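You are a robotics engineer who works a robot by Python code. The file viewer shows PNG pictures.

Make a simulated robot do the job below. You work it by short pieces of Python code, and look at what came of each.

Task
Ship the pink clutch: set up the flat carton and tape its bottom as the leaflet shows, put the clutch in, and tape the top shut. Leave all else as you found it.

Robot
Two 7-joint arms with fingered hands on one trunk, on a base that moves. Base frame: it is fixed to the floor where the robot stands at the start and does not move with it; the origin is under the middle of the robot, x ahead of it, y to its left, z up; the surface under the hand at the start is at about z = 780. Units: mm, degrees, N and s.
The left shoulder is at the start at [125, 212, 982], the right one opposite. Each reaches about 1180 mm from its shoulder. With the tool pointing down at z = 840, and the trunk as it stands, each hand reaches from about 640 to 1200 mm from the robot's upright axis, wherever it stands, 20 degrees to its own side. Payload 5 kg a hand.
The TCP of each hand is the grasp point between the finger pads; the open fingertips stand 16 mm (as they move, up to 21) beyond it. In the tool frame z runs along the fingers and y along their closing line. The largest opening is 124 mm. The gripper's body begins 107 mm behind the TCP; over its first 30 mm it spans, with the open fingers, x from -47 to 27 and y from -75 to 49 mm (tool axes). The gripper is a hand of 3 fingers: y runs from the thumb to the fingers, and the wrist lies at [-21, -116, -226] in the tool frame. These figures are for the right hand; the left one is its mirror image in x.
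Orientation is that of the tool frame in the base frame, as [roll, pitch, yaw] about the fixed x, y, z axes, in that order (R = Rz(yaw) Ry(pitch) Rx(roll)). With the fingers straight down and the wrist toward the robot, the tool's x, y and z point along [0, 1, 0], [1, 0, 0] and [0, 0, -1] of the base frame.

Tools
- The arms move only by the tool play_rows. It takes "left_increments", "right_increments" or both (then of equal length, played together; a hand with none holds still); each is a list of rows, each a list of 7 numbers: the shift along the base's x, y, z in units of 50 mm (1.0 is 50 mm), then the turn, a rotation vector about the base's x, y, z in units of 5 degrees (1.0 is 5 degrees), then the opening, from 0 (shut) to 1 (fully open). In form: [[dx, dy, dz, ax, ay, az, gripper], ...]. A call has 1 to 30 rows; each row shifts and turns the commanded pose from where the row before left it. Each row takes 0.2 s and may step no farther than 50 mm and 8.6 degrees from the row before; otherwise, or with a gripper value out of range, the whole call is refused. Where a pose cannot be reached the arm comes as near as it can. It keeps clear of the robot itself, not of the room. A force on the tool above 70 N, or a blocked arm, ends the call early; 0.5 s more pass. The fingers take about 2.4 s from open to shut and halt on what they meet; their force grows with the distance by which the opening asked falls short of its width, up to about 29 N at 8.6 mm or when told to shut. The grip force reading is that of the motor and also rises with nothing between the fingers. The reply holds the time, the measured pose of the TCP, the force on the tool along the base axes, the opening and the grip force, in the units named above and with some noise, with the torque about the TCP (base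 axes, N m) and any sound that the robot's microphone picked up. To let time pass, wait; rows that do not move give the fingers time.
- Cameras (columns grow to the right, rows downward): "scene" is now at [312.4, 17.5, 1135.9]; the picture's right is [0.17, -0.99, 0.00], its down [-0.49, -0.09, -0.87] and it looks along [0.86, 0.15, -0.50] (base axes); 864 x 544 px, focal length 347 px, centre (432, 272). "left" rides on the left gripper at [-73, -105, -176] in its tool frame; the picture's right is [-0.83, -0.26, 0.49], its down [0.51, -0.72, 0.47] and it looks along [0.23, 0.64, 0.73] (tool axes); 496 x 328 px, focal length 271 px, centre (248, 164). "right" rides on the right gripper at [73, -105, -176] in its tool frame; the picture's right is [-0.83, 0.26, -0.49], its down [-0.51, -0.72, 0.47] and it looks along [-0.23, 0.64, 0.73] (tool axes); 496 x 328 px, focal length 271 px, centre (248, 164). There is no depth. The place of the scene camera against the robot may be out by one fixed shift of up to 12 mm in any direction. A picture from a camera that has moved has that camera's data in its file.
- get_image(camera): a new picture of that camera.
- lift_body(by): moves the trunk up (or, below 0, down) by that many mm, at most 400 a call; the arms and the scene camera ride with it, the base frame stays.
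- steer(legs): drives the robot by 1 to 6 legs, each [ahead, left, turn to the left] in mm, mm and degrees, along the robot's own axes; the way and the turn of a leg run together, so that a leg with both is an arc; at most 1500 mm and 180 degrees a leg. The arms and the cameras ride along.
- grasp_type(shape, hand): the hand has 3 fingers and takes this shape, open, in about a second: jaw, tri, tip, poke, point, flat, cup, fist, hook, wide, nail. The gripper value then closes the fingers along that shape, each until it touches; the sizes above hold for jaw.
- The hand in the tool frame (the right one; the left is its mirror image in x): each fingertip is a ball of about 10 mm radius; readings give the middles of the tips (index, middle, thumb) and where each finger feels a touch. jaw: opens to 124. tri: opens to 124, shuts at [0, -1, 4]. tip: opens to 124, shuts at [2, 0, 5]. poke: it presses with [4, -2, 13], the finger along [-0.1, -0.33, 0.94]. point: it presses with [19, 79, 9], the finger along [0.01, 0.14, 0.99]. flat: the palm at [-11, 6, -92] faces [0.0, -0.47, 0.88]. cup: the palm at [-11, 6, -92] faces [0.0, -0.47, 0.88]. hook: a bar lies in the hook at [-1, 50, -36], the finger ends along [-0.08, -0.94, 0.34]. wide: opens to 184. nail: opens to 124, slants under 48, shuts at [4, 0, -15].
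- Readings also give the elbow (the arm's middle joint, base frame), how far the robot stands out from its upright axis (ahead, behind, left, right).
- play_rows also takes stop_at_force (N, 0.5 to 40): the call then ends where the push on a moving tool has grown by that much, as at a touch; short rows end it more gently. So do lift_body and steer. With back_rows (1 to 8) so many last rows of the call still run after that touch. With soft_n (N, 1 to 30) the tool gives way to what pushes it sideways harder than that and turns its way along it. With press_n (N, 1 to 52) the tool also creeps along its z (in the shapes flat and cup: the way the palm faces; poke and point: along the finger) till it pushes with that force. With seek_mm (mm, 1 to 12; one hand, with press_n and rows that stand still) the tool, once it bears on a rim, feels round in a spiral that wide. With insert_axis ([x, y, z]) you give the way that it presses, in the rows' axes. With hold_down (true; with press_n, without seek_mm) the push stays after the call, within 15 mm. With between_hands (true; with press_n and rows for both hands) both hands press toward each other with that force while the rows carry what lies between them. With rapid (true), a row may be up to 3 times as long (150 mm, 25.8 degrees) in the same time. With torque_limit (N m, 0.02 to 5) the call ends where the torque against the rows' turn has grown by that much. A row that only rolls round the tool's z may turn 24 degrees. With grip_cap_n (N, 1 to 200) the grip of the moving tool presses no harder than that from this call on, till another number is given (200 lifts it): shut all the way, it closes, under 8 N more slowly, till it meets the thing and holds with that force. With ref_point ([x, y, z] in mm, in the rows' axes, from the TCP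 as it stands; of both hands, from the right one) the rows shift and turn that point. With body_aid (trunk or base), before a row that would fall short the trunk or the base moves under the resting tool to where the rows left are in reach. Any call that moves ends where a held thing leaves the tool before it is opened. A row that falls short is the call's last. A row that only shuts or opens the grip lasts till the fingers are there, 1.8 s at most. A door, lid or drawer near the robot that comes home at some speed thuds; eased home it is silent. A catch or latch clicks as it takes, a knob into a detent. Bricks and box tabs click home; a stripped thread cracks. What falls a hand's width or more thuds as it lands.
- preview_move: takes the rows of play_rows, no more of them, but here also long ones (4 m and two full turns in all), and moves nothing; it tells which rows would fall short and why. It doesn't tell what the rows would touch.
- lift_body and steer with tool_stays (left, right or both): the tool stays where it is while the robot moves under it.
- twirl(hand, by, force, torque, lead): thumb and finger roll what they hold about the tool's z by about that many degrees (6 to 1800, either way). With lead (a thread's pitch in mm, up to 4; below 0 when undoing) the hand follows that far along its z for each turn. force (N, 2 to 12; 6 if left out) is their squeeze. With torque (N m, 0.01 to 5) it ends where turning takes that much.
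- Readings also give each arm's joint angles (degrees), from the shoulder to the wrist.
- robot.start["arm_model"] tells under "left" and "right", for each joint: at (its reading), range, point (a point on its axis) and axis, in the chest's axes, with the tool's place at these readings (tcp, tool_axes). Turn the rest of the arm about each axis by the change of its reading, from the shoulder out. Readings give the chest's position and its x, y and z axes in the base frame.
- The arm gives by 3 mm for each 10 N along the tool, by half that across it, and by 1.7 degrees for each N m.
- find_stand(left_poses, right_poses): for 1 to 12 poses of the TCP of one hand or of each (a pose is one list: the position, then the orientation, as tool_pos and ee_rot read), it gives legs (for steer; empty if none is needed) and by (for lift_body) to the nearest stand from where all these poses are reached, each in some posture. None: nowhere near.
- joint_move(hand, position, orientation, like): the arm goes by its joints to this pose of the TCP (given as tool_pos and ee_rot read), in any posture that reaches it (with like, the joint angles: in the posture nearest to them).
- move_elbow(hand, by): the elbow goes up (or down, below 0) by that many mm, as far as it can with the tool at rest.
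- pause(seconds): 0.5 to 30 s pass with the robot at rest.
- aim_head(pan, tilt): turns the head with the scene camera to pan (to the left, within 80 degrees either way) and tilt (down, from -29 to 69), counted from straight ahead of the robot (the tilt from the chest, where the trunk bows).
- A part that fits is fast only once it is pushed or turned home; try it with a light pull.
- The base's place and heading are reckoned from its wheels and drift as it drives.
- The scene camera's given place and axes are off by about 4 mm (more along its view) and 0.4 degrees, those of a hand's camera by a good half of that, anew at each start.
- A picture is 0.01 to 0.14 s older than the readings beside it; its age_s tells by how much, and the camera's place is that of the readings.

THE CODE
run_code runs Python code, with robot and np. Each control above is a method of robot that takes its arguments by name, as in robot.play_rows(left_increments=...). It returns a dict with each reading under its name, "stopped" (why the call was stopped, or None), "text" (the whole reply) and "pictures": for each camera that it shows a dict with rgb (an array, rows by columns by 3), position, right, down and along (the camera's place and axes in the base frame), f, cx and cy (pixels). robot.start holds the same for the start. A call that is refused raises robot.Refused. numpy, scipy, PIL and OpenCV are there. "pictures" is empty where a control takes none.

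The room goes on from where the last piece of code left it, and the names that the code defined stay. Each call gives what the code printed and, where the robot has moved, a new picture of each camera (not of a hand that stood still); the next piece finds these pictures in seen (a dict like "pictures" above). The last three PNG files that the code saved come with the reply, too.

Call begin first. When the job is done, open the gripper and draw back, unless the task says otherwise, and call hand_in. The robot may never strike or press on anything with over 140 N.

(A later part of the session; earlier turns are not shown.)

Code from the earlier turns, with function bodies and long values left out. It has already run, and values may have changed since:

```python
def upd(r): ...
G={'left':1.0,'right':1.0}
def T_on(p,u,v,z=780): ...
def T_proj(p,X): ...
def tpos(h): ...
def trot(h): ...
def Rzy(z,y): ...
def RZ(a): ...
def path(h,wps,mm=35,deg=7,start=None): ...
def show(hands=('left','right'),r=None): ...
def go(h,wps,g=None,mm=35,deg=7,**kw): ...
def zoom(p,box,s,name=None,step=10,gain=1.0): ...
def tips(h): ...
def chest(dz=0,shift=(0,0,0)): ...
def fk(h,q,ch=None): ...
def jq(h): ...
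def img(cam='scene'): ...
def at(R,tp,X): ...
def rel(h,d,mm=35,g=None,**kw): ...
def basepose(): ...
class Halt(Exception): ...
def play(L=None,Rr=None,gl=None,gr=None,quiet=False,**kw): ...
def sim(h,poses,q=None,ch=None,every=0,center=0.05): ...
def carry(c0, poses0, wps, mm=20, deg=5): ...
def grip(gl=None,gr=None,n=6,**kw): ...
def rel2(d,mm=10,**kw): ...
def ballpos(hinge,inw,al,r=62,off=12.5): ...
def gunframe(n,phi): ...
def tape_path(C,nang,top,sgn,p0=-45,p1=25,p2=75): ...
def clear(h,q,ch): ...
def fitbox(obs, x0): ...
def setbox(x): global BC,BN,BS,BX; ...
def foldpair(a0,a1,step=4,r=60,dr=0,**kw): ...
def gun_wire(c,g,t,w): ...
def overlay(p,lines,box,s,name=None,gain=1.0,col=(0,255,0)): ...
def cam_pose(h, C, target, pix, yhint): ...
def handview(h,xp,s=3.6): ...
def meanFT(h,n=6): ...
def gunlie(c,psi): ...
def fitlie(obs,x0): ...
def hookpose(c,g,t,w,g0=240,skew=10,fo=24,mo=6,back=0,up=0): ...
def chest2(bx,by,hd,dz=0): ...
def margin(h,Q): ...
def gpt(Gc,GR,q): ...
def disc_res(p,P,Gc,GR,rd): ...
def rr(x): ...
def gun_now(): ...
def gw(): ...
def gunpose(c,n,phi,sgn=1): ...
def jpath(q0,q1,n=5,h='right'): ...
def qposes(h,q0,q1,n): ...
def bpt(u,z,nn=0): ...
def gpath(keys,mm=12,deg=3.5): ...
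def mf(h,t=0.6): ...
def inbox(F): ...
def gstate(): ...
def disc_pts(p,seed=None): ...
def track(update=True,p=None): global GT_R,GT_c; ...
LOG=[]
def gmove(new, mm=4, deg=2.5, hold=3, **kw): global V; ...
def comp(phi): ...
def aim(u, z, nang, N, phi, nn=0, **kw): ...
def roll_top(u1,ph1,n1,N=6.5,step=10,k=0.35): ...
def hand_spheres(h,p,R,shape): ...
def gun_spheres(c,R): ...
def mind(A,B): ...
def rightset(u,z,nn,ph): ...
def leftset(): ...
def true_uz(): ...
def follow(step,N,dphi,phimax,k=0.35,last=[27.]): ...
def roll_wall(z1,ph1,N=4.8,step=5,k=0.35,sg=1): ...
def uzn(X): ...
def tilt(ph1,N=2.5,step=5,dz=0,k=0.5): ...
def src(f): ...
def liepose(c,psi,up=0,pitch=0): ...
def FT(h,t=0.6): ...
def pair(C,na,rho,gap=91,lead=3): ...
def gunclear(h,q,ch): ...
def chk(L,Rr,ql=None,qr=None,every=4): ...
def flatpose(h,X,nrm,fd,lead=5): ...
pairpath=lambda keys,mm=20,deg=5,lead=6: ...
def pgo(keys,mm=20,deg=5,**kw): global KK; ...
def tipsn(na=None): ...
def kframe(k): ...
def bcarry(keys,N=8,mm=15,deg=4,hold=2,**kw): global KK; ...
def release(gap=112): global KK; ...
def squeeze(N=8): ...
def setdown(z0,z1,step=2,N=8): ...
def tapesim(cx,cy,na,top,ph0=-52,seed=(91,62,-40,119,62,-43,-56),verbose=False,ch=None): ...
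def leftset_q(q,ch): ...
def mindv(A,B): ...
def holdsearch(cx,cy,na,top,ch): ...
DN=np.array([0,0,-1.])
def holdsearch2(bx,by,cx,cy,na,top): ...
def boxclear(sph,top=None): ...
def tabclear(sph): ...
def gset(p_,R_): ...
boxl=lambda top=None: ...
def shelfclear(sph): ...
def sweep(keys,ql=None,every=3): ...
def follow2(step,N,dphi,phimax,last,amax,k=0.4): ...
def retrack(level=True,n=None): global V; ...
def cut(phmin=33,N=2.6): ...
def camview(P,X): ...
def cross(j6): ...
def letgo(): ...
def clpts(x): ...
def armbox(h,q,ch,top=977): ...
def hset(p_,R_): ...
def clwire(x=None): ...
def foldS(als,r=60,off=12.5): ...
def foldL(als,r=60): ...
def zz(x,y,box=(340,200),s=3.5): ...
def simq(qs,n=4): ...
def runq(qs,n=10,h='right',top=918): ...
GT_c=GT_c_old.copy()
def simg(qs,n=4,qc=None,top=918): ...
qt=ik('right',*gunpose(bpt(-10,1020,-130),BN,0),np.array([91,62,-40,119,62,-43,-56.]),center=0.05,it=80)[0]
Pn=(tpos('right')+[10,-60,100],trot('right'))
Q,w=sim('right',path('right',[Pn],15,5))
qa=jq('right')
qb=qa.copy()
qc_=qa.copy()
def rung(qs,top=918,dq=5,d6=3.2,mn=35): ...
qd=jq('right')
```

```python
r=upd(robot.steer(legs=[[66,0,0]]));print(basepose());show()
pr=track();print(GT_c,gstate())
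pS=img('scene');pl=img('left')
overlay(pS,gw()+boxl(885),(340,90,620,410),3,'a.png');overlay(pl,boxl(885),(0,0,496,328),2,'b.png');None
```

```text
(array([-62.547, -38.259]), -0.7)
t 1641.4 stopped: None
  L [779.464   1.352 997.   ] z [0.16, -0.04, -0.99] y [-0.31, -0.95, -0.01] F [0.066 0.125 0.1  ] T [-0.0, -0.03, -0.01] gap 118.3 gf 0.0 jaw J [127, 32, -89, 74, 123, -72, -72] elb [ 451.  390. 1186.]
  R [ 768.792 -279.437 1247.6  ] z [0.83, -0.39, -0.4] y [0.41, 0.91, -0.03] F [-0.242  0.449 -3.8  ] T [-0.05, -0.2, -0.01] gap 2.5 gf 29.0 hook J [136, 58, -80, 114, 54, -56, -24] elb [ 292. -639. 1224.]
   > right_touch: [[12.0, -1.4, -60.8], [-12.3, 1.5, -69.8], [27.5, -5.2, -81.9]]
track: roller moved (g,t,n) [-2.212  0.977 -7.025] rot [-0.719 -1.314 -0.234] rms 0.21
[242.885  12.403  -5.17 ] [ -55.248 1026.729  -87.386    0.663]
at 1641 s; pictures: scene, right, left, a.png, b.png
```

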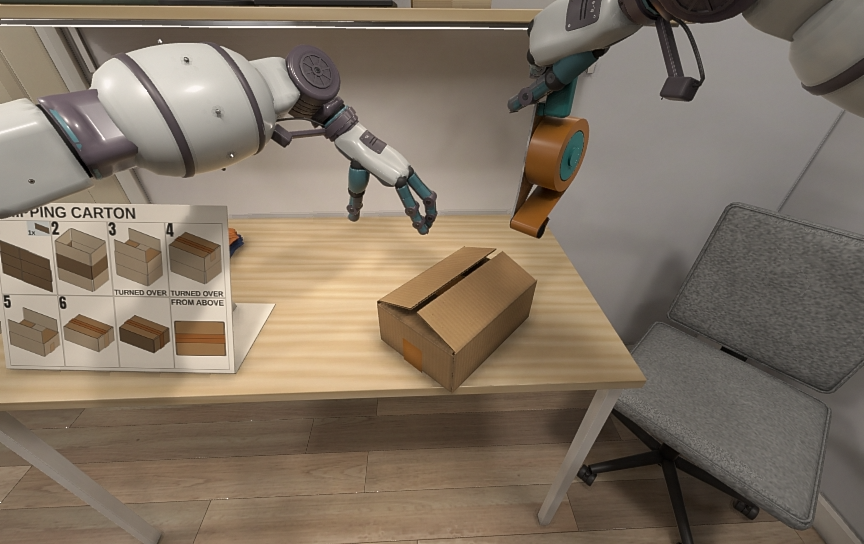

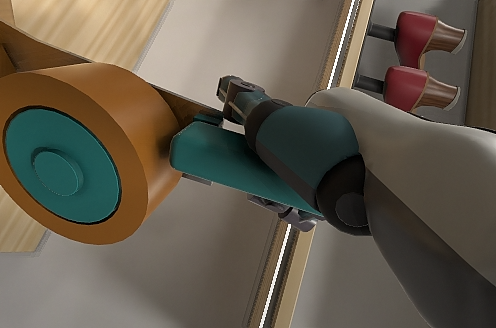

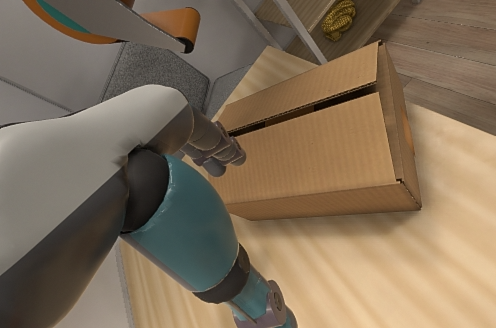

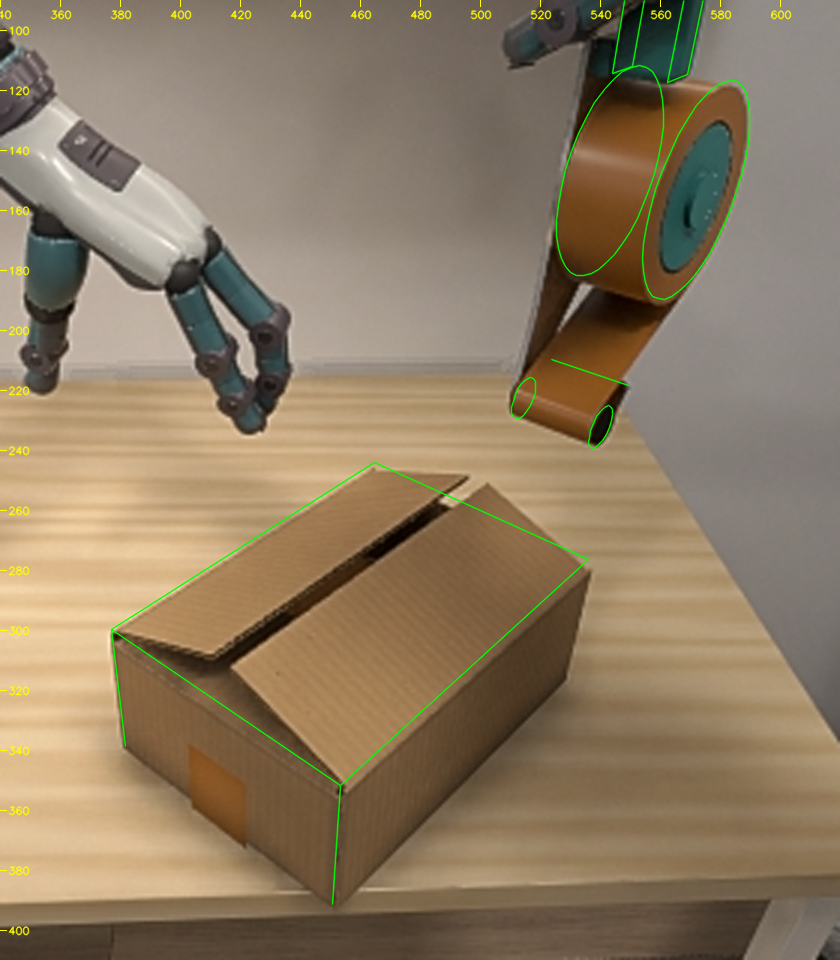

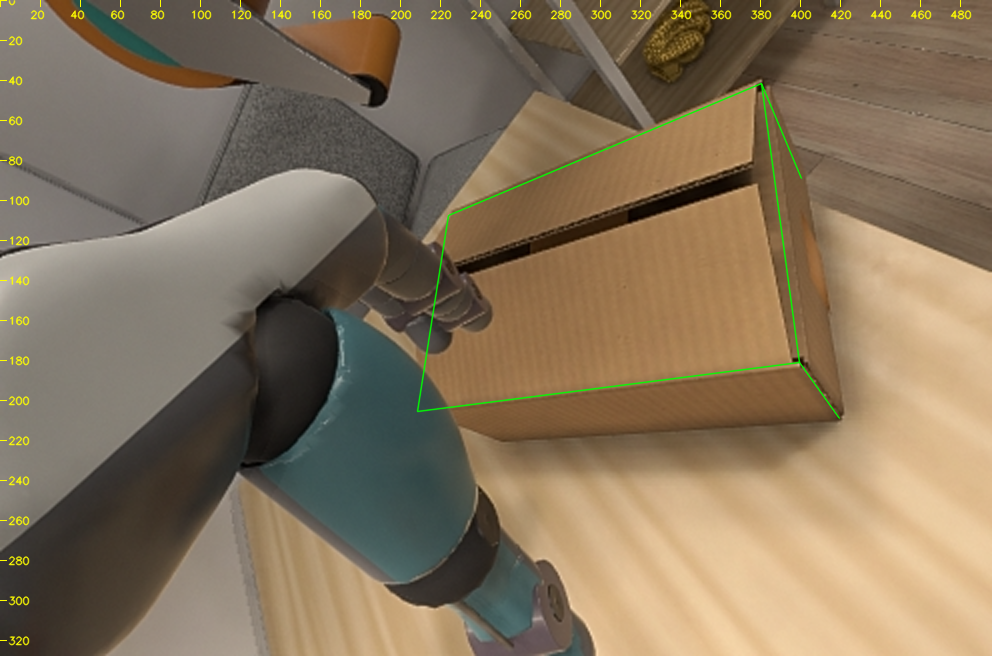

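```python
for yaw in (0,15,25):
    RHs=RZ(yaw)*Rzy(DN,-BN)
    ps=path('left',[(bpt(88,975,0),RHs),(bpt(88,895,0),RHs)],20,5)
    Q,w=sim('left',ps);ql=Q[-1];print(yaw,ql.round(),w,clear('left',ql,chest()),fk('left',ql)[3][3].round(),fk('left',ql)[3][5].round())
RHs=RZ(15)*Rzy(DN,-BN);ps=path('left',[(bpt(88,975,0),RHs),(bpt(88,895,0),RHs)],20,5);ql=sim('left',ps)[0][-1]
V=gstate().copy()
keys=[tuple(V),(-60,990,-150,-5),(-185,930,-150,-40),(-185,860,-100,-52),(-185,828,0,-52),(-144,828,0,-52),(-144,882,0,-42),(-131,897,0,-10),(-60,897,0,0),(5,897,0,8)]
_=sweep(keys,ql,every=2)
```

```text
0 [112.  26. -78.  84. 116. -88. -77.] 1.4089906231631764e-05 (np.float64(84.46198671815057), 'leaf') [ 466.  345. 1079.] [ 737.   -3. 1121.]
15 [111.  29. -76.  89. 112. -80. -63.] 1.3490481523475286e-05 (np.float64(70.64482123716931), 'leaf') [ 453.  373. 1070.] [ 717.   20. 1121.]
25 [110.  32. -76.  92. 109. -74. -53.] 1.311527424081733e-05 (np.float64(67.63694110817801), 'leaf') [ 444.  390. 1069.] [ 700.   32. 1121.]
[ -56. 1018. -103.] -1 [129, 60, -71, 115, 56, -56, -28] arm 297 shelf shelf 135 box 118 tab 223 left 111
[ -59.  999. -134.] -4 [125, 64, -69, 116, 59, -55, -29] arm 305 shelf shelf 152 box 103 tab 204 left 121
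[ -78.  981. -150.] -10 [121, 66, -67, 111, 67, -51, -34] arm 276 shelf shelf 142 box 91 tab 186 left 139
[-114.  964. -150.] -20 [118, 65, -66, 98, 80, -48, -45] arm 211 shelf shelf 125 box 76 tab 169 left 166
[-149.  947. -150.] -30 [114, 61, -64, 84, 94, -49, -56] arm 151 shelf shelf 120 box 63 tab 152 left 197
[-185.  930. -150.] -40 [111, 55, -60, 67, 104, -55, -67] arm 126 shelf shelf 129 box 67 tab 135 left 231
[-185.  902. -130.] -45 [108, 50, -58, 59, 106, -57, -70] arm 129 shelf shelf 133 box 45 tab 98 left 227
[-185.  874. -110.] -50 [106, 45, -55, 51, 107, -59, -73] arm 148 shelf shelf 151 box 37 tab 59 left 228
[-185.  855.  -83.] -52 [105, 39, -53, 43, 106, -60, -76] arm 159 shelf shelf 162 box 37 tab 35 left 227
[-185.  844.  -50.] -52 [106, 34, -51, 36, 104, -61, -78] arm 157 shelf shelf 160 box 37 tab 24 left 226
[-185.  833.  -17.] -52 [109, 28, -49, 26, 102, -61, -83] arm 160 shelf shelf 162 box 37 tab 14 left 228
[-171.  828.   -0.] -52 [107, 28, -47, 29, 99, -60, -80] arm 163 shelf shelf 165 box 23 tab 8 left 217
[-144.  828.   -0.] -52 [103, 32, -47, 42, 96, -58, -72] arm 165 shelf shelf 167 box -4 tab 8 left 191
[-144.  864.   -0.] -45 [104, 36, -48, 53, 91, -56, -65] arm 109 shelf shelf 112 box -4 tab 58 left 183
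[-142.  884.    0.] -37 [105, 39, -50, 65, 83, -53, -59] arm 79 shelf shelf 83 box -6 tab 90 left 179
[-137.  890.   -0.] -26 [105, 43, -53, 77, 73, -50, -52] arm 89 shelf shelf 93 box -9 tab 94 left 175
[-133.  895.    0.] -15 [106, 45, -54, 87, 61, -50, -45] arm 121 shelf shelf 116 box -5 tab 100 left 170
[-113.  897.    0.] -8 [105, 46, -55, 97, 50, -52, -38] arm 163 shelf shelf 117 box -3 tab 102 left 151
[-78. 897.  -0.] -3 [105, 46, -56, 105, 41, -56, -32] arm 208 shelf shelf 139 box -3 tab 102 left 115
[-44. 897.   0.] 2 [104, 45, -57, 112, 34, -61, -28] arm 250 shelf shelf 156 box -3 tab 102 left 82
[-11. 897.  -0.] 6 [104, 43, -58, 118, 28, -67, -26] arm 285 table shelf 176 box -3 tab 102 left 47
[  5. 897.  -0.] 8 [105, 42, -59, 120, 25, -70, -25] arm 278 table shelf 187 box -3 tab 102 left 27
worst 0.008002015957786015
at 1641 s; pictures: none, as the robot has not moved
```

```python
zoom(pS,(0,200,240,380),4,'a.png',0)
go('left',[(bpt(88,975,0),RHs)],g=0.4,mm=18,deg=5)
print([uzn(t).round() for t in tips('left')],clear('left',jq('left'),chest()))
go('left',[(bpt(88,912,0),RHs)],mm=6,stop_at_force=12)
print([uzn(t).round() for t in tips('left')],clear('left',jq('left'),chest()),inbox(FT('left')[0]))
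```

```text
t 1643.6 stopped: None
  L [643.28  -68.308 971.   ] z [0.0, 0.0, -1.0] y [-0.5, -0.86, -0.0] F [-0.728 -0.013 -0.5  ] T [0.0, 0.0, 0.0] gap 49.1 gf 0.1 jaw J [127, 30, -90, 88, 127, -75, -66] elb [ 459.  378. 1180.]
   > right_touch: [[12.4, -2.4, -61.2], [-12.2, 1.9, -70.4], [28.4, -5.4, -81.3]]
[array([ 86., 966., -31.]), array([ 62., 967., -25.]), array([ 96., 968.,  36.])] (np.float64(116.11823401229859), 'leaf')
t 1646.4 stopped: None
  L [635.852 -69.324 917.   ] z [0.0, -0.0, -1.0] y [-0.5, -0.86, 0.0] F [ 0.396 -0.611  4.2  ] T [-0.04, -0.02, -0.03] gap 48.8 gf 0.1 jaw J [123, 31, -92, 90, 124, -72, -67] elb [ 455.  382. 1157.]
   > left_touch: [-, [20.8, 31.2, 15.1], [-4.1, -40.2, 16.0]]
   > right_touch: [[11.8, -1.2, -61.1], [-12.1, 1.6, -69.8], [28.0, -5.2, -82.9]]
[array([ 90., 912., -38.]), array([ 67., 912., -32.]), array([ 99., 913.,  31.])] (np.float64(89.10801611230227), 'leaf') [-0.491  0.42   3.03 ]
at 1647 s; pictures: scene, left, a.png
```

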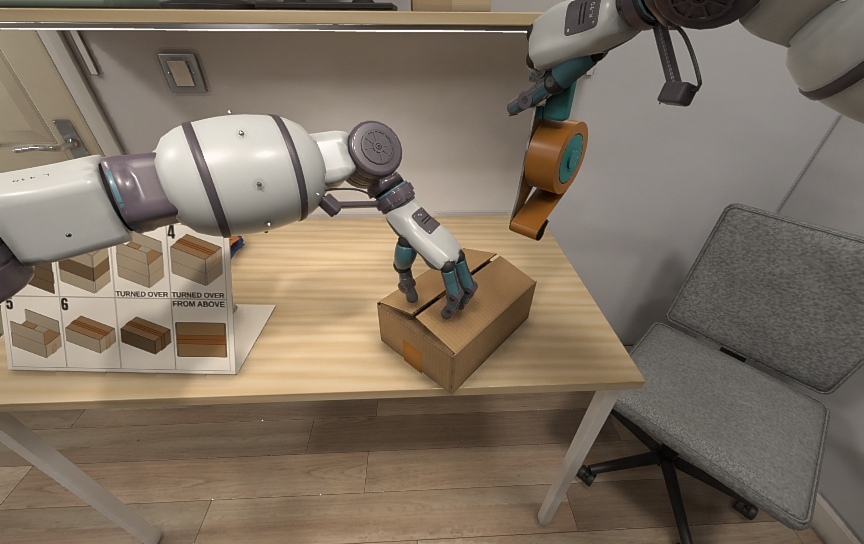

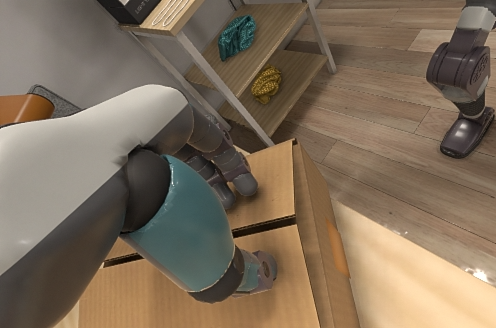

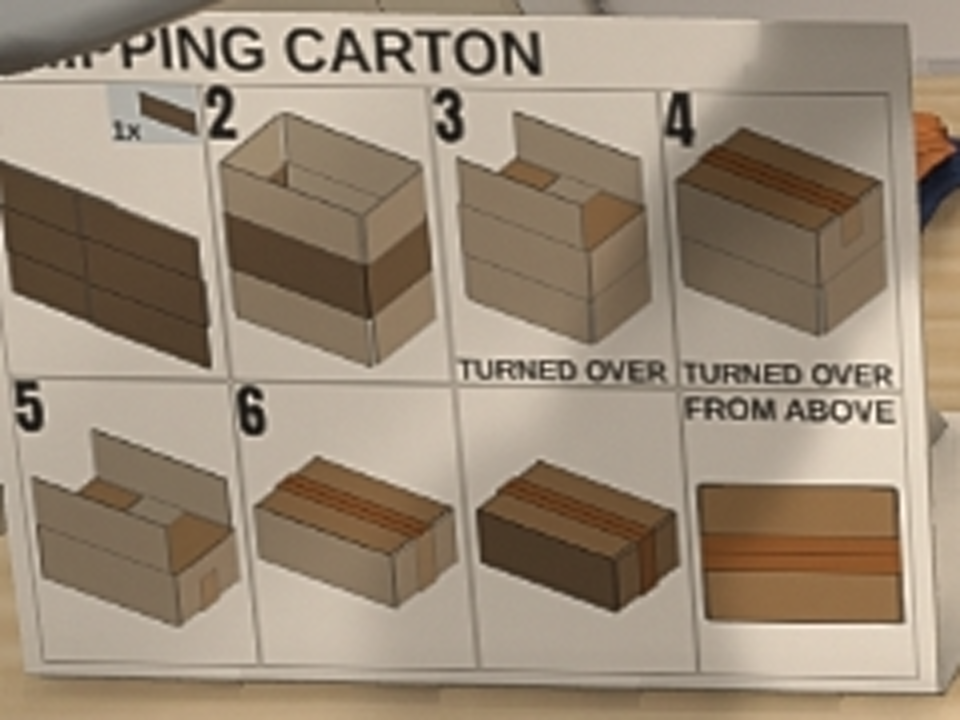

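```python
rel('left',np.array([0,0,-14.])+BN*1.5,mm=3,stop_at_force=12,quiet=True)
print([uzn(t).round() for t in tips('left')],inbox(FT('left')[0]))
r=upd(robot.play_rows(left_increments=[[0,0,0,0,0,0,G['left']]]*8,press_n=16,hold_down=True));show(['left'])
print([uzn(t).round(1) for t in tips('left')],inbox(FT('left')[0]),clear('left',jq('left'),chest()))
pS=img('scene');pl=img('left')
overlay(pS,boxl(885)+[[bpt(131,884.5,0),bpt(-131,884.5,0)]],(340,200,620,440),3.5,'a.png');overlay(pl,boxl(885)+[[bpt(131,884.5,0),bpt(-131,884.5,0)]],(0,0,496,328),2,'b.png');None
```

```text
[array([ 89., 900., -36.]), array([ 66., 899., -30.]), array([100., 901.,  33.])] [ 0.33  -0.651  5.9  ]
t 1651.2 stopped: None
  L [637.377 -67.812 900.9  ] z [0.0, 0.0, -1.0] y [-0.5, -0.86, -0.0] F [ 0.016  0.632 17.1  ] T [0.09, 0.15, -0.04] gap 45.7 gf 0.9 jaw J [121, 30, -91, 89, 122, -71, -68] elb [ 458.  381. 1143.]
   > left_mean force: [-0.54, 0.55, 13.11]
   > left_still pressing with: 16
   > left_touch: [[-13.7, 33.3, 14.9], -, [-5.6, -37.7, 15.3]]
   > right_mean force: [0.2, 0.03, -4.18]
   > right_touch: [[11.6, -2.2, -61.4], [-12.2, 2.5, -69.5], [28.2, -5.8, -82.2]]
[array([ 91.1, 895.6, -32.4]), array([ 66. , 896. , -28.9]), array([ 98.6, 897.6,  30.2])] [ 0.497 -0.021 16.27 ] (np.float64(81.94290378670448), 'leaf')
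at 1652 s; pictures: scene, left, a.png, b.png
```

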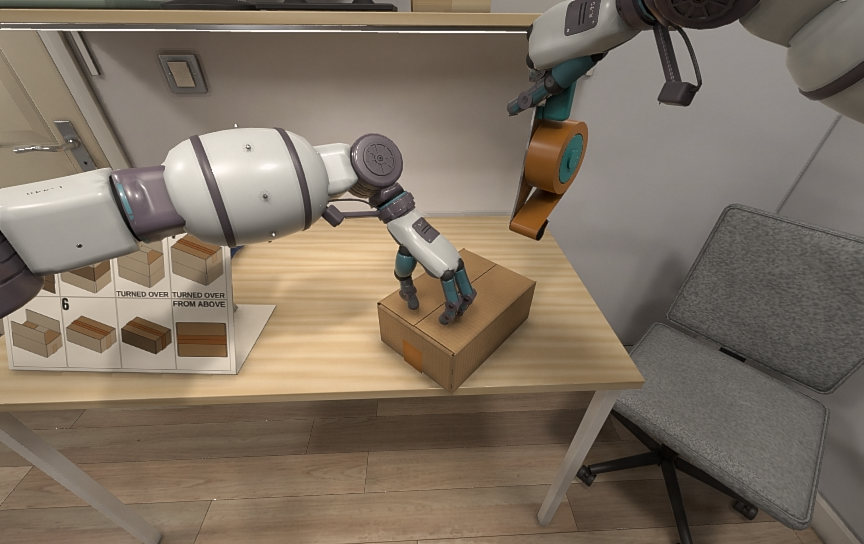

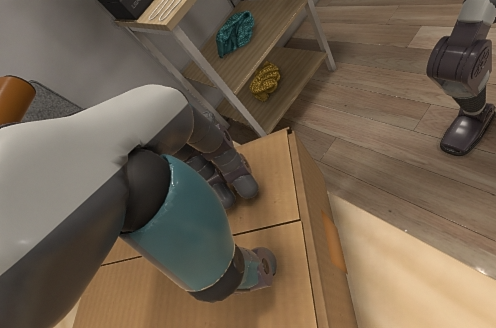

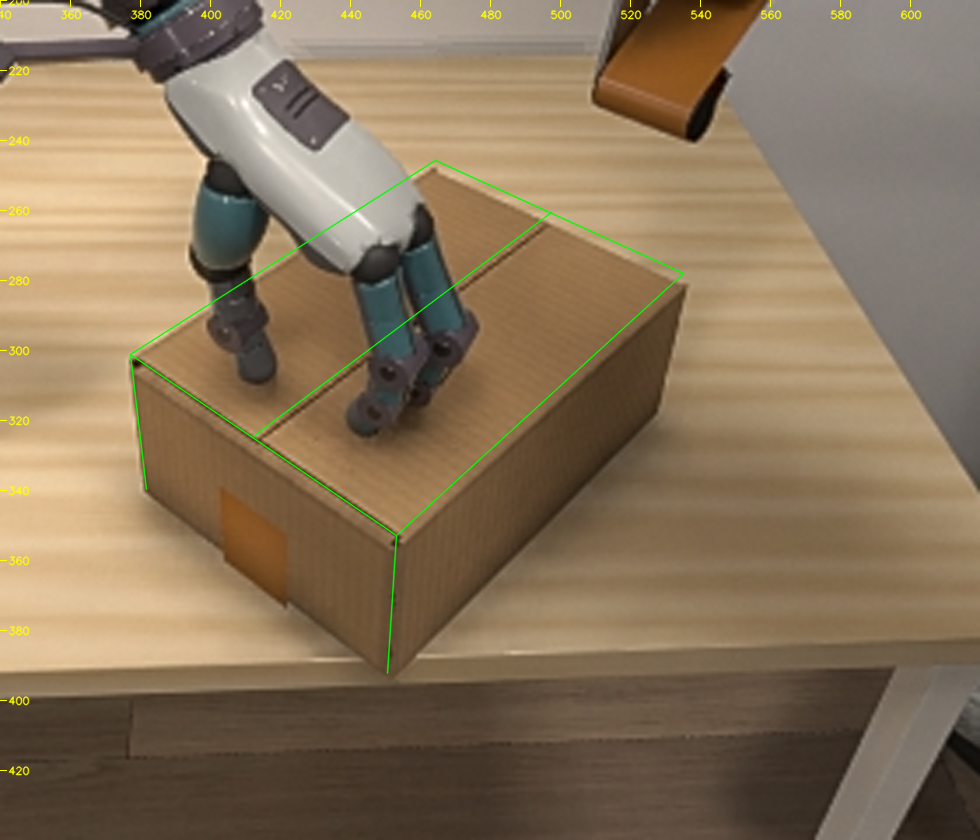

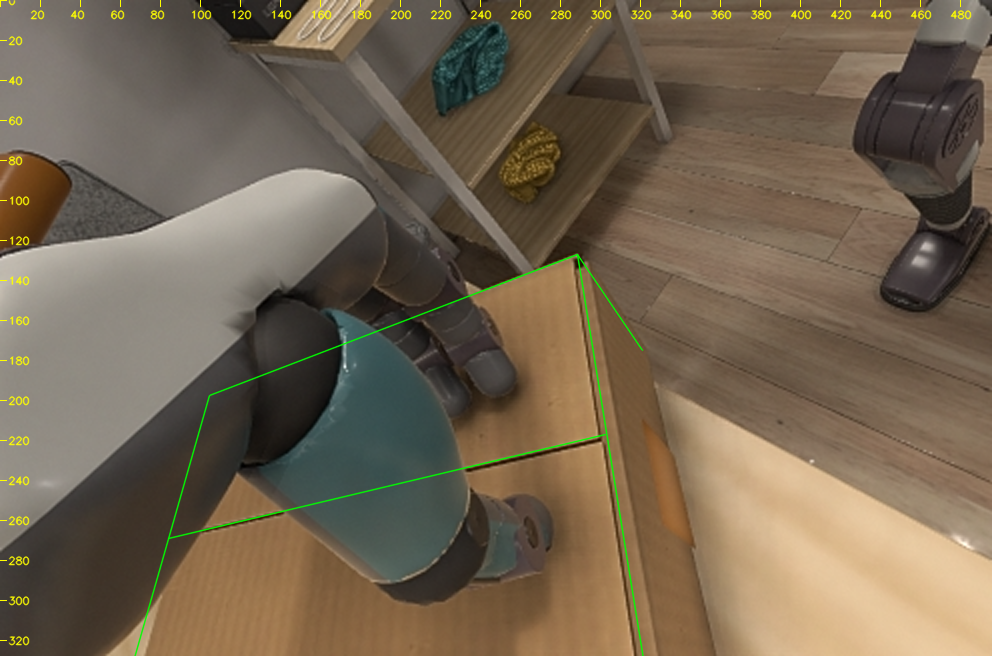

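```python
V=gstate().copy()
keys=[tuple(V),(-60,990,-150,-5),(-185,930,-150,-40),(-185,865,-100,-52),(-182,845,-30,-52)]
ps=gpath(keys,14,4)
play(Rr=ps)
V=np.array(keys[-1],float)
pr=img('right');track(p=pr);print(gstate(),clear('right',jq('right'),chest()))
overlay(pr,gw()+boxl(885),(0,0,496,328),2,'b.png');None
```

```text
t 1657.8 stopped: None
  R [ 994.648 -428.517  901.7  ] z [0.39, 0.09, -0.92] y [0.49, 0.82, 0.29] F [ 0.045  0.537 -4.1  ] T [-0.22, -0.39, -0.04] gap 2.5 gf 28.7 hook J [113, 34, -73, 32, 123, -55, -82] elb [ 431. -494. 1096.]
   > left_still pressing with: 16
   > left_touch: [[-13.2, 33.6, 16.4], [10.3, 31.4, 15.7], [-5.9, -37.6, 15.8]]
   > right_touch: [[13.6, -2.9, -61.1], [-11.7, 0.8, -69.9], [27.1, -7.3, -82.2]]
track: roller moved (g,t,n) [ 2.189 -0.135 -0.805] rot [0.018 0.008 0.029] rms 0.20
[-184.546  844.915  -31.507  -51.813] (np.float64(149.86323238583063), 'shelf')
at 1658 s; pictures: scene, right, b.png
```

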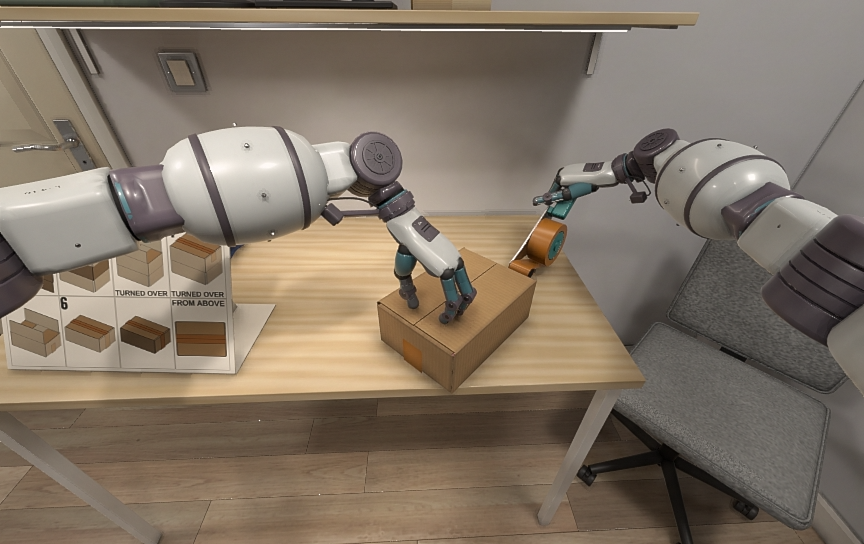

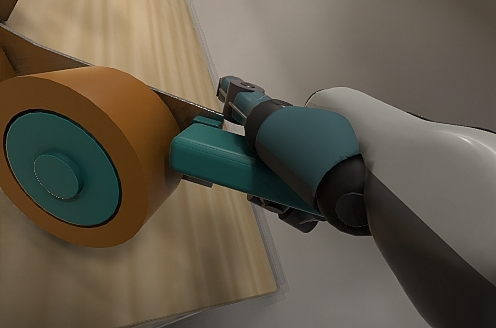

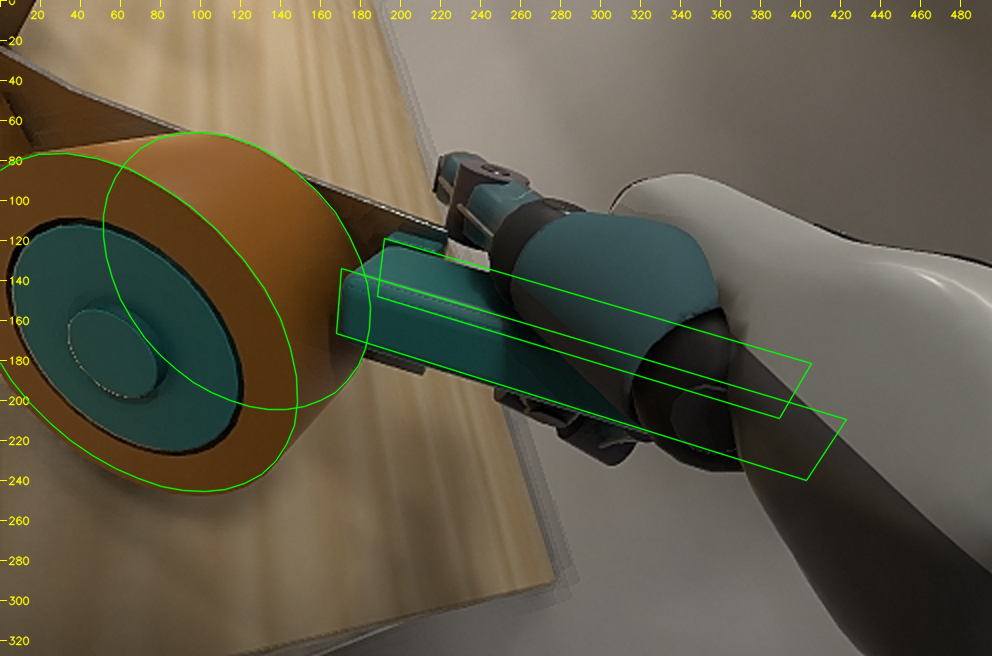

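```python
V=gstate().copy()
play(Rr=gpath([tuple(V),(-165,880,0,-52)],6,2)+[gunpose(bpt(-165,880,0),BN,-52)]*3,quiet=True)
V=np.array([-165,880,0,-52.]);print(gstate())
pS=img('scene')
overlay(pS,gw()[:2]+gw()[-1:]+[[bpt(131,884.5,n_),bpt(-165,884.5,n_)] for n_ in(0,)],(450,200,590,300),7,'a.png');zoom(pS,(450,200,590,300),7,'b.png');None
```

```text
[-167.498  880.918    0.48   -51.994]
at 1661 s; pictures: scene, right, a.png, b.png
```

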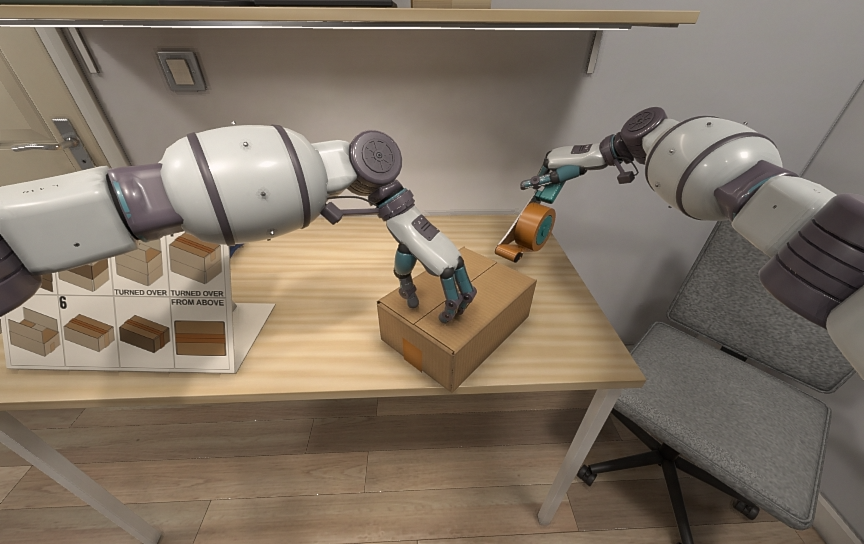

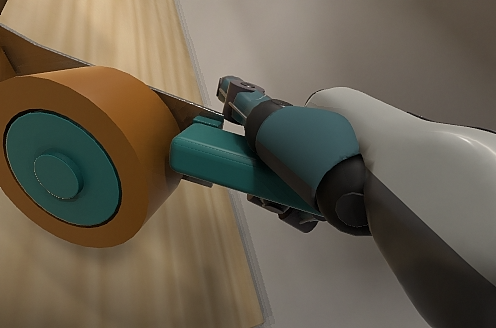

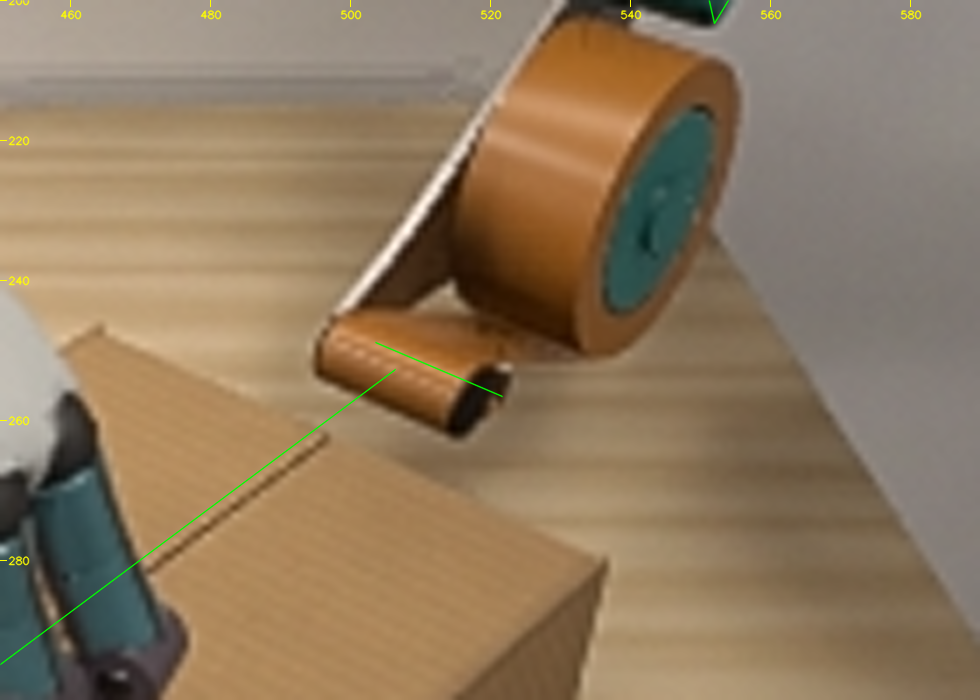

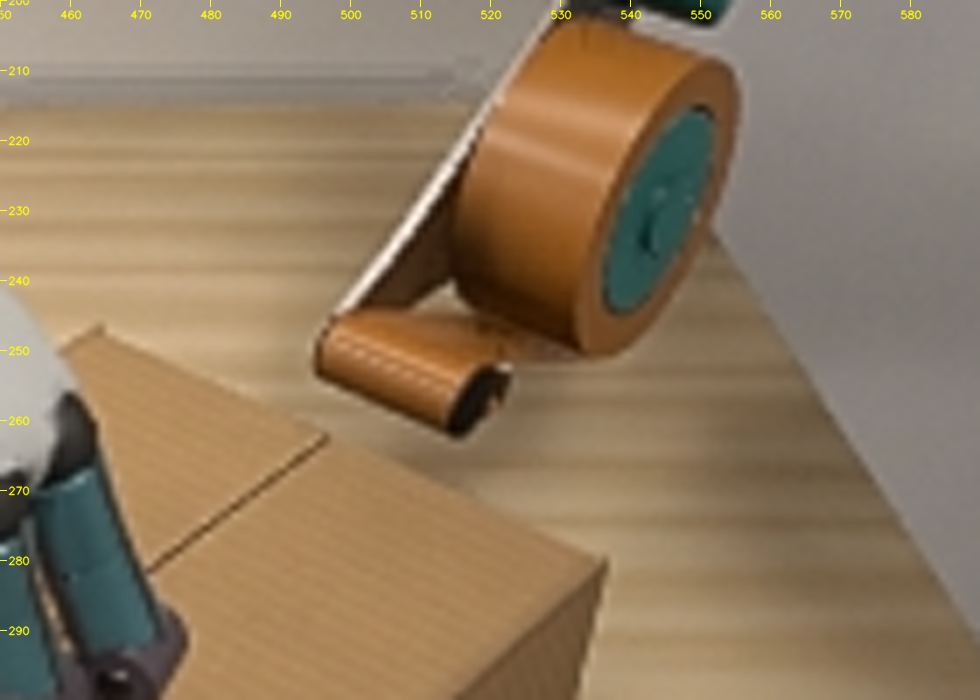

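```python
c,Rg=gun_now();M=Rg.as_matrix()
print('roller end model',T_proj(pS,c-M[:,2]*24),'seen',(517.1,257.4), 'uzn seen',uzn(T_on(pS,517.1,257.4,c[2])),'model',uzn(c-M[:,2]*24))
print('seam end model',T_proj(pS,bpt(-129,885,0)),'uzn seen',uzn(T_on(pS,496.7,262.6,885)),'near',uzn(T_on(pS,340+262/3.5,200+440/3.5,885)))
V=gstate().copy()
gmove([-165,840,0,-52],mm=5);gmove([-165,828,0,-52],mm=3);gmove([-152,828,0,-52],mm=3);None
```

```text
roller end model [516.064 257.652] seen (517.1, 257.4) uzn seen [-170.066  880.918  -24.597] model [-167.453  881.004  -23.52 ]
seam end model [497.413 259.36 ] uzn seen [-117.786  885.      -5.674] near [132.742 885.     -7.995]
cmd [-165.  840.    0.  -52.] is [-163.361  838.718    1.636  -51.994] F [-0.139 -0.231 -0.01 ] L [-0. -0. 17.]
cmd [-165.  828.    0.  -52.] is [-161.513  829.718    0.912  -51.994] F [-0.321 -0.078  0.23 ] L [-1. -0. 16.]
cmd [-152.  828.    0.  -52.] is [-149.702  829.718    0.788  -51.994] F [-0.09   0.472  0.25 ] L [ 0.  0. 17.]
at 1667 s; pictures: scene, right
```

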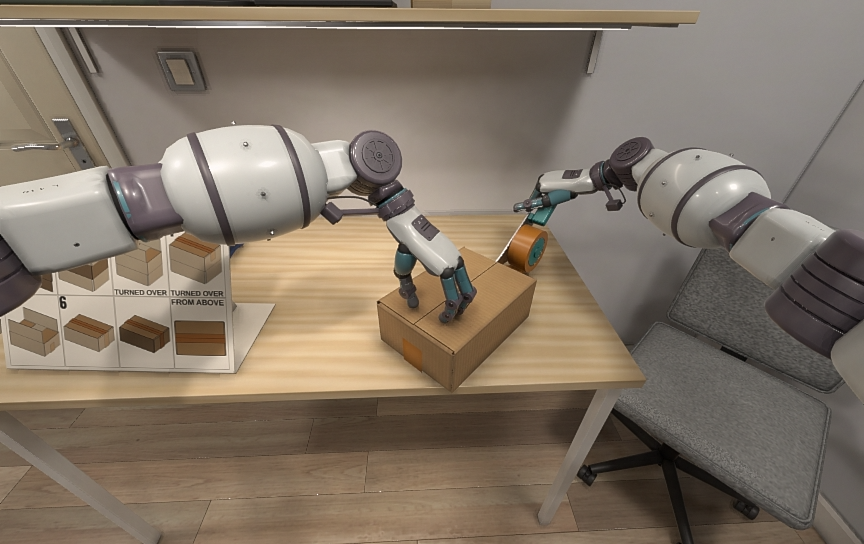

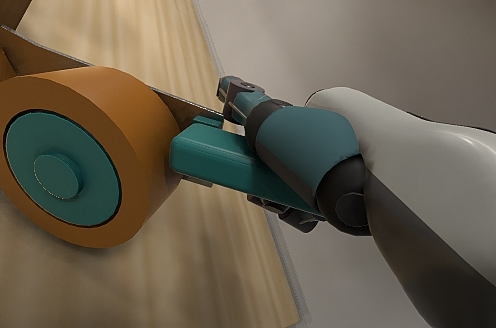

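```python
F=gmove([-151,827,-3.5,-52],mm=2)
for i in range(14):
    st=2 if -F[0]<4 else 1.2
    F=gmove([V[0]+st,V[1],V[2],V[3]],mm=2)
    if -F[0]>5.3: break
```

```text
cmd [-151.   827.    -3.5  -52. ] is [-148.714  828.118   -3.889  -51.994] F [0.406 0.066 0.03 ] L [-0. -0. 16.]
cmd [-149.   827.    -3.5  -52. ] is [-147.045  827.018   -2.335  -51.994] F [0.459 0.072 0.03 ] L [-1. -0. 18.]
cmd [-147.   827.    -3.5  -52. ] is [-144.894  827.818   -2.561  -51.994] F [0.461 0.197 0.11 ] L [-1. -1. 18.]
cmd [-145.   827.    -3.5  -52. ] is [-143.493  827.918   -3.294  -51.994] F [0.107 0.248 0.11 ] L [-0. -0. 16.]
cmd [-143.   827.    -3.5  -52. ] is [-141.149  829.118   -1.95   -51.994] F [ 0.065  0.328 -0.31 ] L [-0. -1. 17.]
cmd [-141.   827.    -3.5  -52. ] is [-138.519  828.234   -2.321  -52.01 ] F [-1.591  0.147  0.4  ] L [-1. -1. 16.]
cmd [-139.   827.    -3.5  -52. ] is [-137.737  826.14    -2.351  -51.928] F [-3.231  0.303  0.61 ] L [-0. -1. 17.]
cmd [-137.   827.    -3.5  -52. ] is [-137.605  825.8     -3.683  -51.796] F [-4.407  0.047  0.39 ] L [-0.  0. 17.] heard: rip
cmd [-135.8  827.    -3.5  -52. ] is [-136.779  826.075   -5.196  -51.682] F [-5.503  0.048  0.72 ] L [ 0. -0. 17.]
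at 1675 s; pictures: scene, right
```

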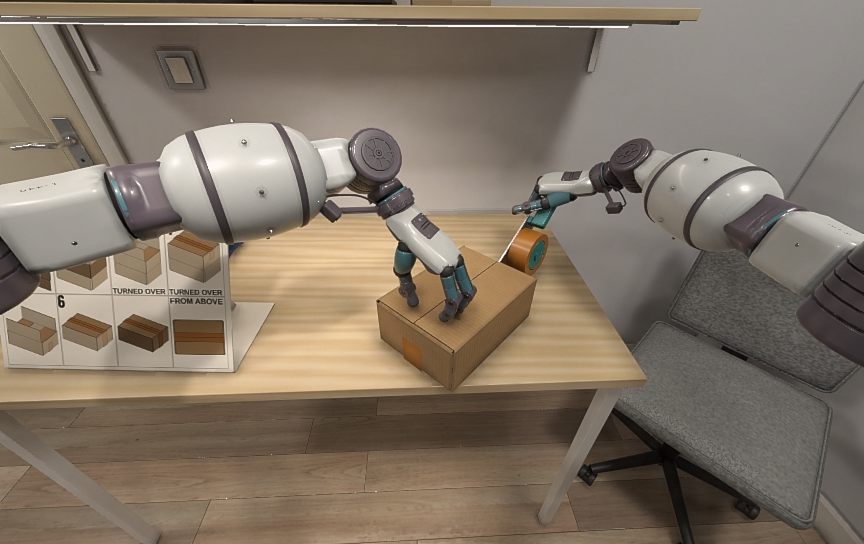

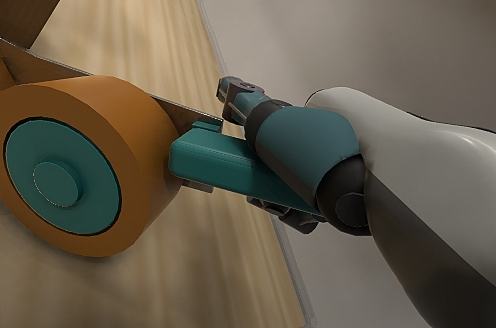

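```python
track(update=False)
roll_wall(882,-42,N=5.3,k=0.5,sg=-1)
track(update=False)
pS=img('scene');zoom(pS,(450,200,590,300),7,'b.png');None
```

```text
track: roller moved (g,t,n) [-2.726  8.677  1.024] rot [-2.209  0.037 -2.017] rms 0.21
cmd [-135.901  832.      -3.5    -51.091] is [-134.856  829.993   -3.167  -50.696] F [-4.606 -0.284 -0.21 ] L [-0.  0. 17.]
cmd [-135.554  837.      -3.5    -50.182] is [-135.845  835.501   -3.698  -49.957] F [-3.896  0.214  0.22 ] L [-1.  1. 16.]
cmd [-134.852  842.      -3.5    -49.273] is [-134.515  840.748   -3.952  -48.874] F [-4.64  -0.132 -0.37 ] L [-1. -2. 15.] heard: snap, rip
cmd [-134.522  847.      -3.5    -48.364] is [-134.564  844.764   -4.04   -48.02 ] F [-4.153  0.123 -0.2  ] L [ 0. -1. 16.]
cmd [-133.949  852.      -3.5    -47.455] is [-134.305  849.971   -3.706  -47.151] F [-4.919  0.162 -0.43 ] L [-0. -0. 16.]
cmd [-133.759  857.      -3.5    -46.545] is [-134.501  855.836   -3.275  -46.216] F [-4.353 -0.207 -0.36 ] L [-1.  0. 15.] heard: rip
cmd [-133.285  862.      -3.5    -45.636] is [-134.768  860.116   -4.703  -45.378] F [-4.768 -0.233 -0.51 ] L [-0. -0. 16.]
cmd [-133.019  867.      -3.5    -44.727] is [-133.832  865.07    -4.303  -44.181] F [-4.265 -0.116 -0.25 ] L [ 0.  0. 16.]
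cmd [-132.502  872.      -3.5    -43.818] is [-133.461  868.292   -5.476  -43.344] F [-4.524  0.098 -0.09 ] L [-0. -0. 16.]
cmd [-132.114  877.      -3.5    -42.909] is [-133.386  875.481   -5.489  -42.672] F [-4.125  0.263 -0.54 ] L [-0. -0. 15.] heard: rip
cmd [-131.526  882.      -3.5    -42.   ] is [-133.059  878.095   -3.934  -41.444] F [-5.028 -0.449 -0.3  ] L [-0.  0. 16.]
track: roller moved (g,t,n) [-2.587 11.65  -2.382] rot [-2.555 -0.367 -2.718] rms 0.18
at 1689 s; pictures: scene, right, b.png
```

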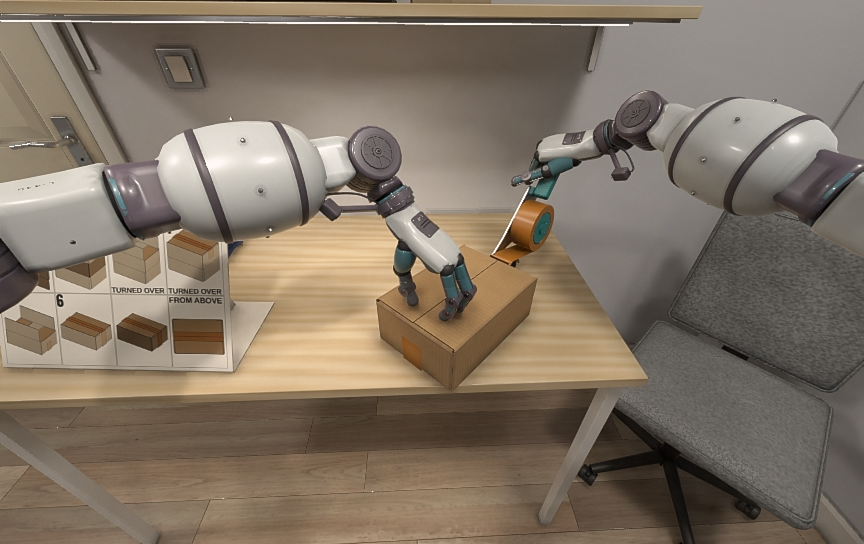

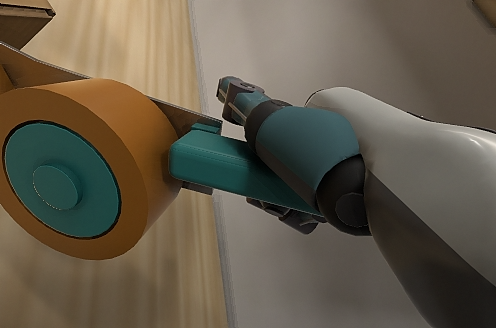

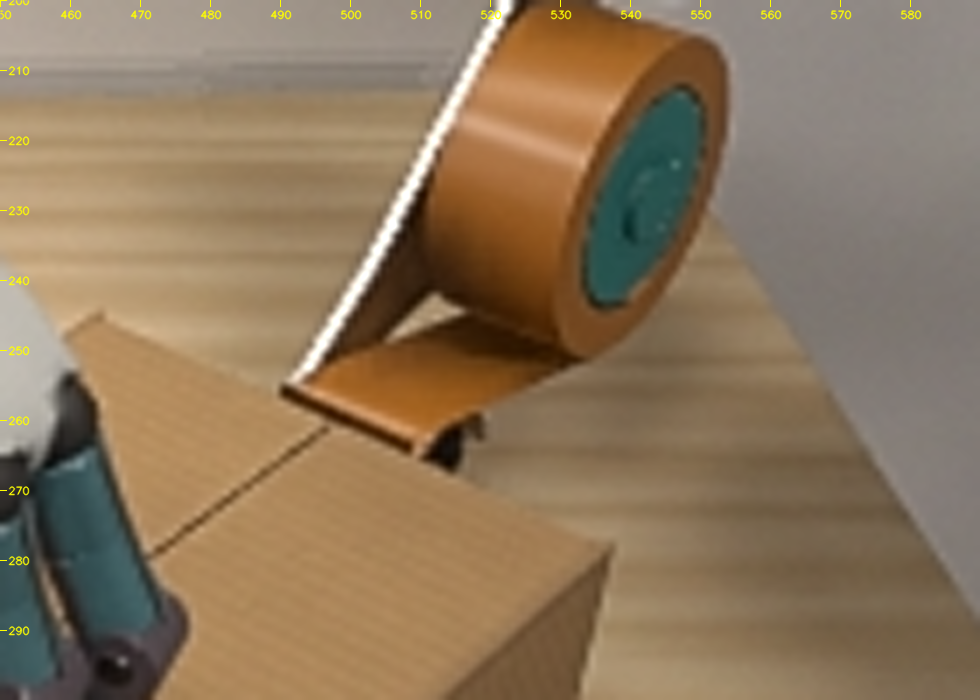

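```python
pr=img('right');zoom(pr,(0,0,140,110),7,'a.png',20,gain=2.2)
overlay(pr,boxl(885)+[[bpt(-132,z_,-24),bpt(-132,z_,24)] for z_ in (800,820,840,860,880)]+[[bpt(-132,780,n_),bpt(-132,885,n_)] for n_ in(-91,-24,24,91)],(0,0,140,110),7,'b.png',gain=2.2)
pl=img('left');zoom(pl,(0,0,496,328),2,'c.png')
for v,g_,F in LOG[-22:]: print(v,g_,F)
```

```text
[-165.  828.    0.  -52.] [-161.513  829.718    0.912  -51.994] [-0.321 -0.078  0.23 ]
[-152.  828.    0.  -52.] [-149.702  829.718    0.788  -51.994] [-0.09   0.472  0.25 ]
[-151.   827.    -3.5  -52. ] [-148.714  828.118   -3.889  -51.994] [0.406 0.066 0.03 ]
[-149.   827.    -3.5  -52. ] [-147.045  827.018   -2.335  -51.994] [0.459 0.072 0.03 ]
[-147.   827.    -3.5  -52. ] [-144.894  827.818   -2.561  -51.994] [0.461 0.197 0.11 ]
[-145.   827.    -3.5  -52. ] [-143.493  827.918   -3.294  -51.994] [0.107 0.248 0.11 ]
[-143.   827.    -3.5  -52. ] [-141.149  829.118   -1.95   -51.994] [ 0.065  0.328 -0.31 ]
[-141.   827.    -3.5  -52. ] [-138.519  828.234   -2.321  -52.01 ] [-1.591  0.147  0.4  ]
[-139.   827.    -3.5  -52. ] [-137.737  826.14    -2.351  -51.928] [-3.231  0.303  0.61 ]
[-137.   827.    -3.5  -52. ] [-137.605  825.8     -3.683  -51.796] [-4.407  0.047  0.39 ]
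[-135.8  827.    -3.5  -52. ] [-136.779  826.075   -5.196  -51.682] [-5.503  0.048  0.72 ]
[-135.901  832.      -3.5    -51.091] [-134.856  829.993   -3.167  -50.696] [-4.606 -0.284 -0.21 ]
[-135.554  837.      -3.5    -50.182] [-135.845  835.501   -3.698  -49.957] [-3.896  0.214  0.22 ]
[-134.852  842.      -3.5    -49.273] [-134.515  840.748   -3.952  -48.874] [-4.64  -0.132 -0.37 ]
[-134.522  847.      -3.5    -48.364] [-134.564  844.764   -4.04   -48.02 ] [-4.153  0.123 -0.2  ]
[-133.949  852.      -3.5    -47.455] [-134.305  849.971   -3.706  -47.151] [-4.919  0.162 -0.43 ]
[-133.759  857.      -3.5    -46.545] [-134.501  855.836   -3.275  -46.216] [-4.353 -0.207 -0.36 ]
[-133.285  862.      -3.5    -45.636] [-134.768  860.116   -4.703  -45.378] [-4.768 -0.233 -0.51 ]
[-133.019  867.      -3.5    -44.727] [-133.832  865.07    -4.303  -44.181] [-4.265 -0.116 -0.25 ]
[-132.502  872.      -3.5    -43.818] [-133.461  868.292   -5.476  -43.344] [-4.524  0.098 -0.09 ]
[-132.114  877.      -3.5    -42.909] [-133.386  875.481   -5.489  -42.672] [-4.125  0.263 -0.54 ]
[-131.526  882.      -3.5    -42.   ] [-133.059  878.095   -3.934  -41.444] [-5.028 -0.449 -0.3  ]
at 1689 s; pictures: a.png, b.png, c.png
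```

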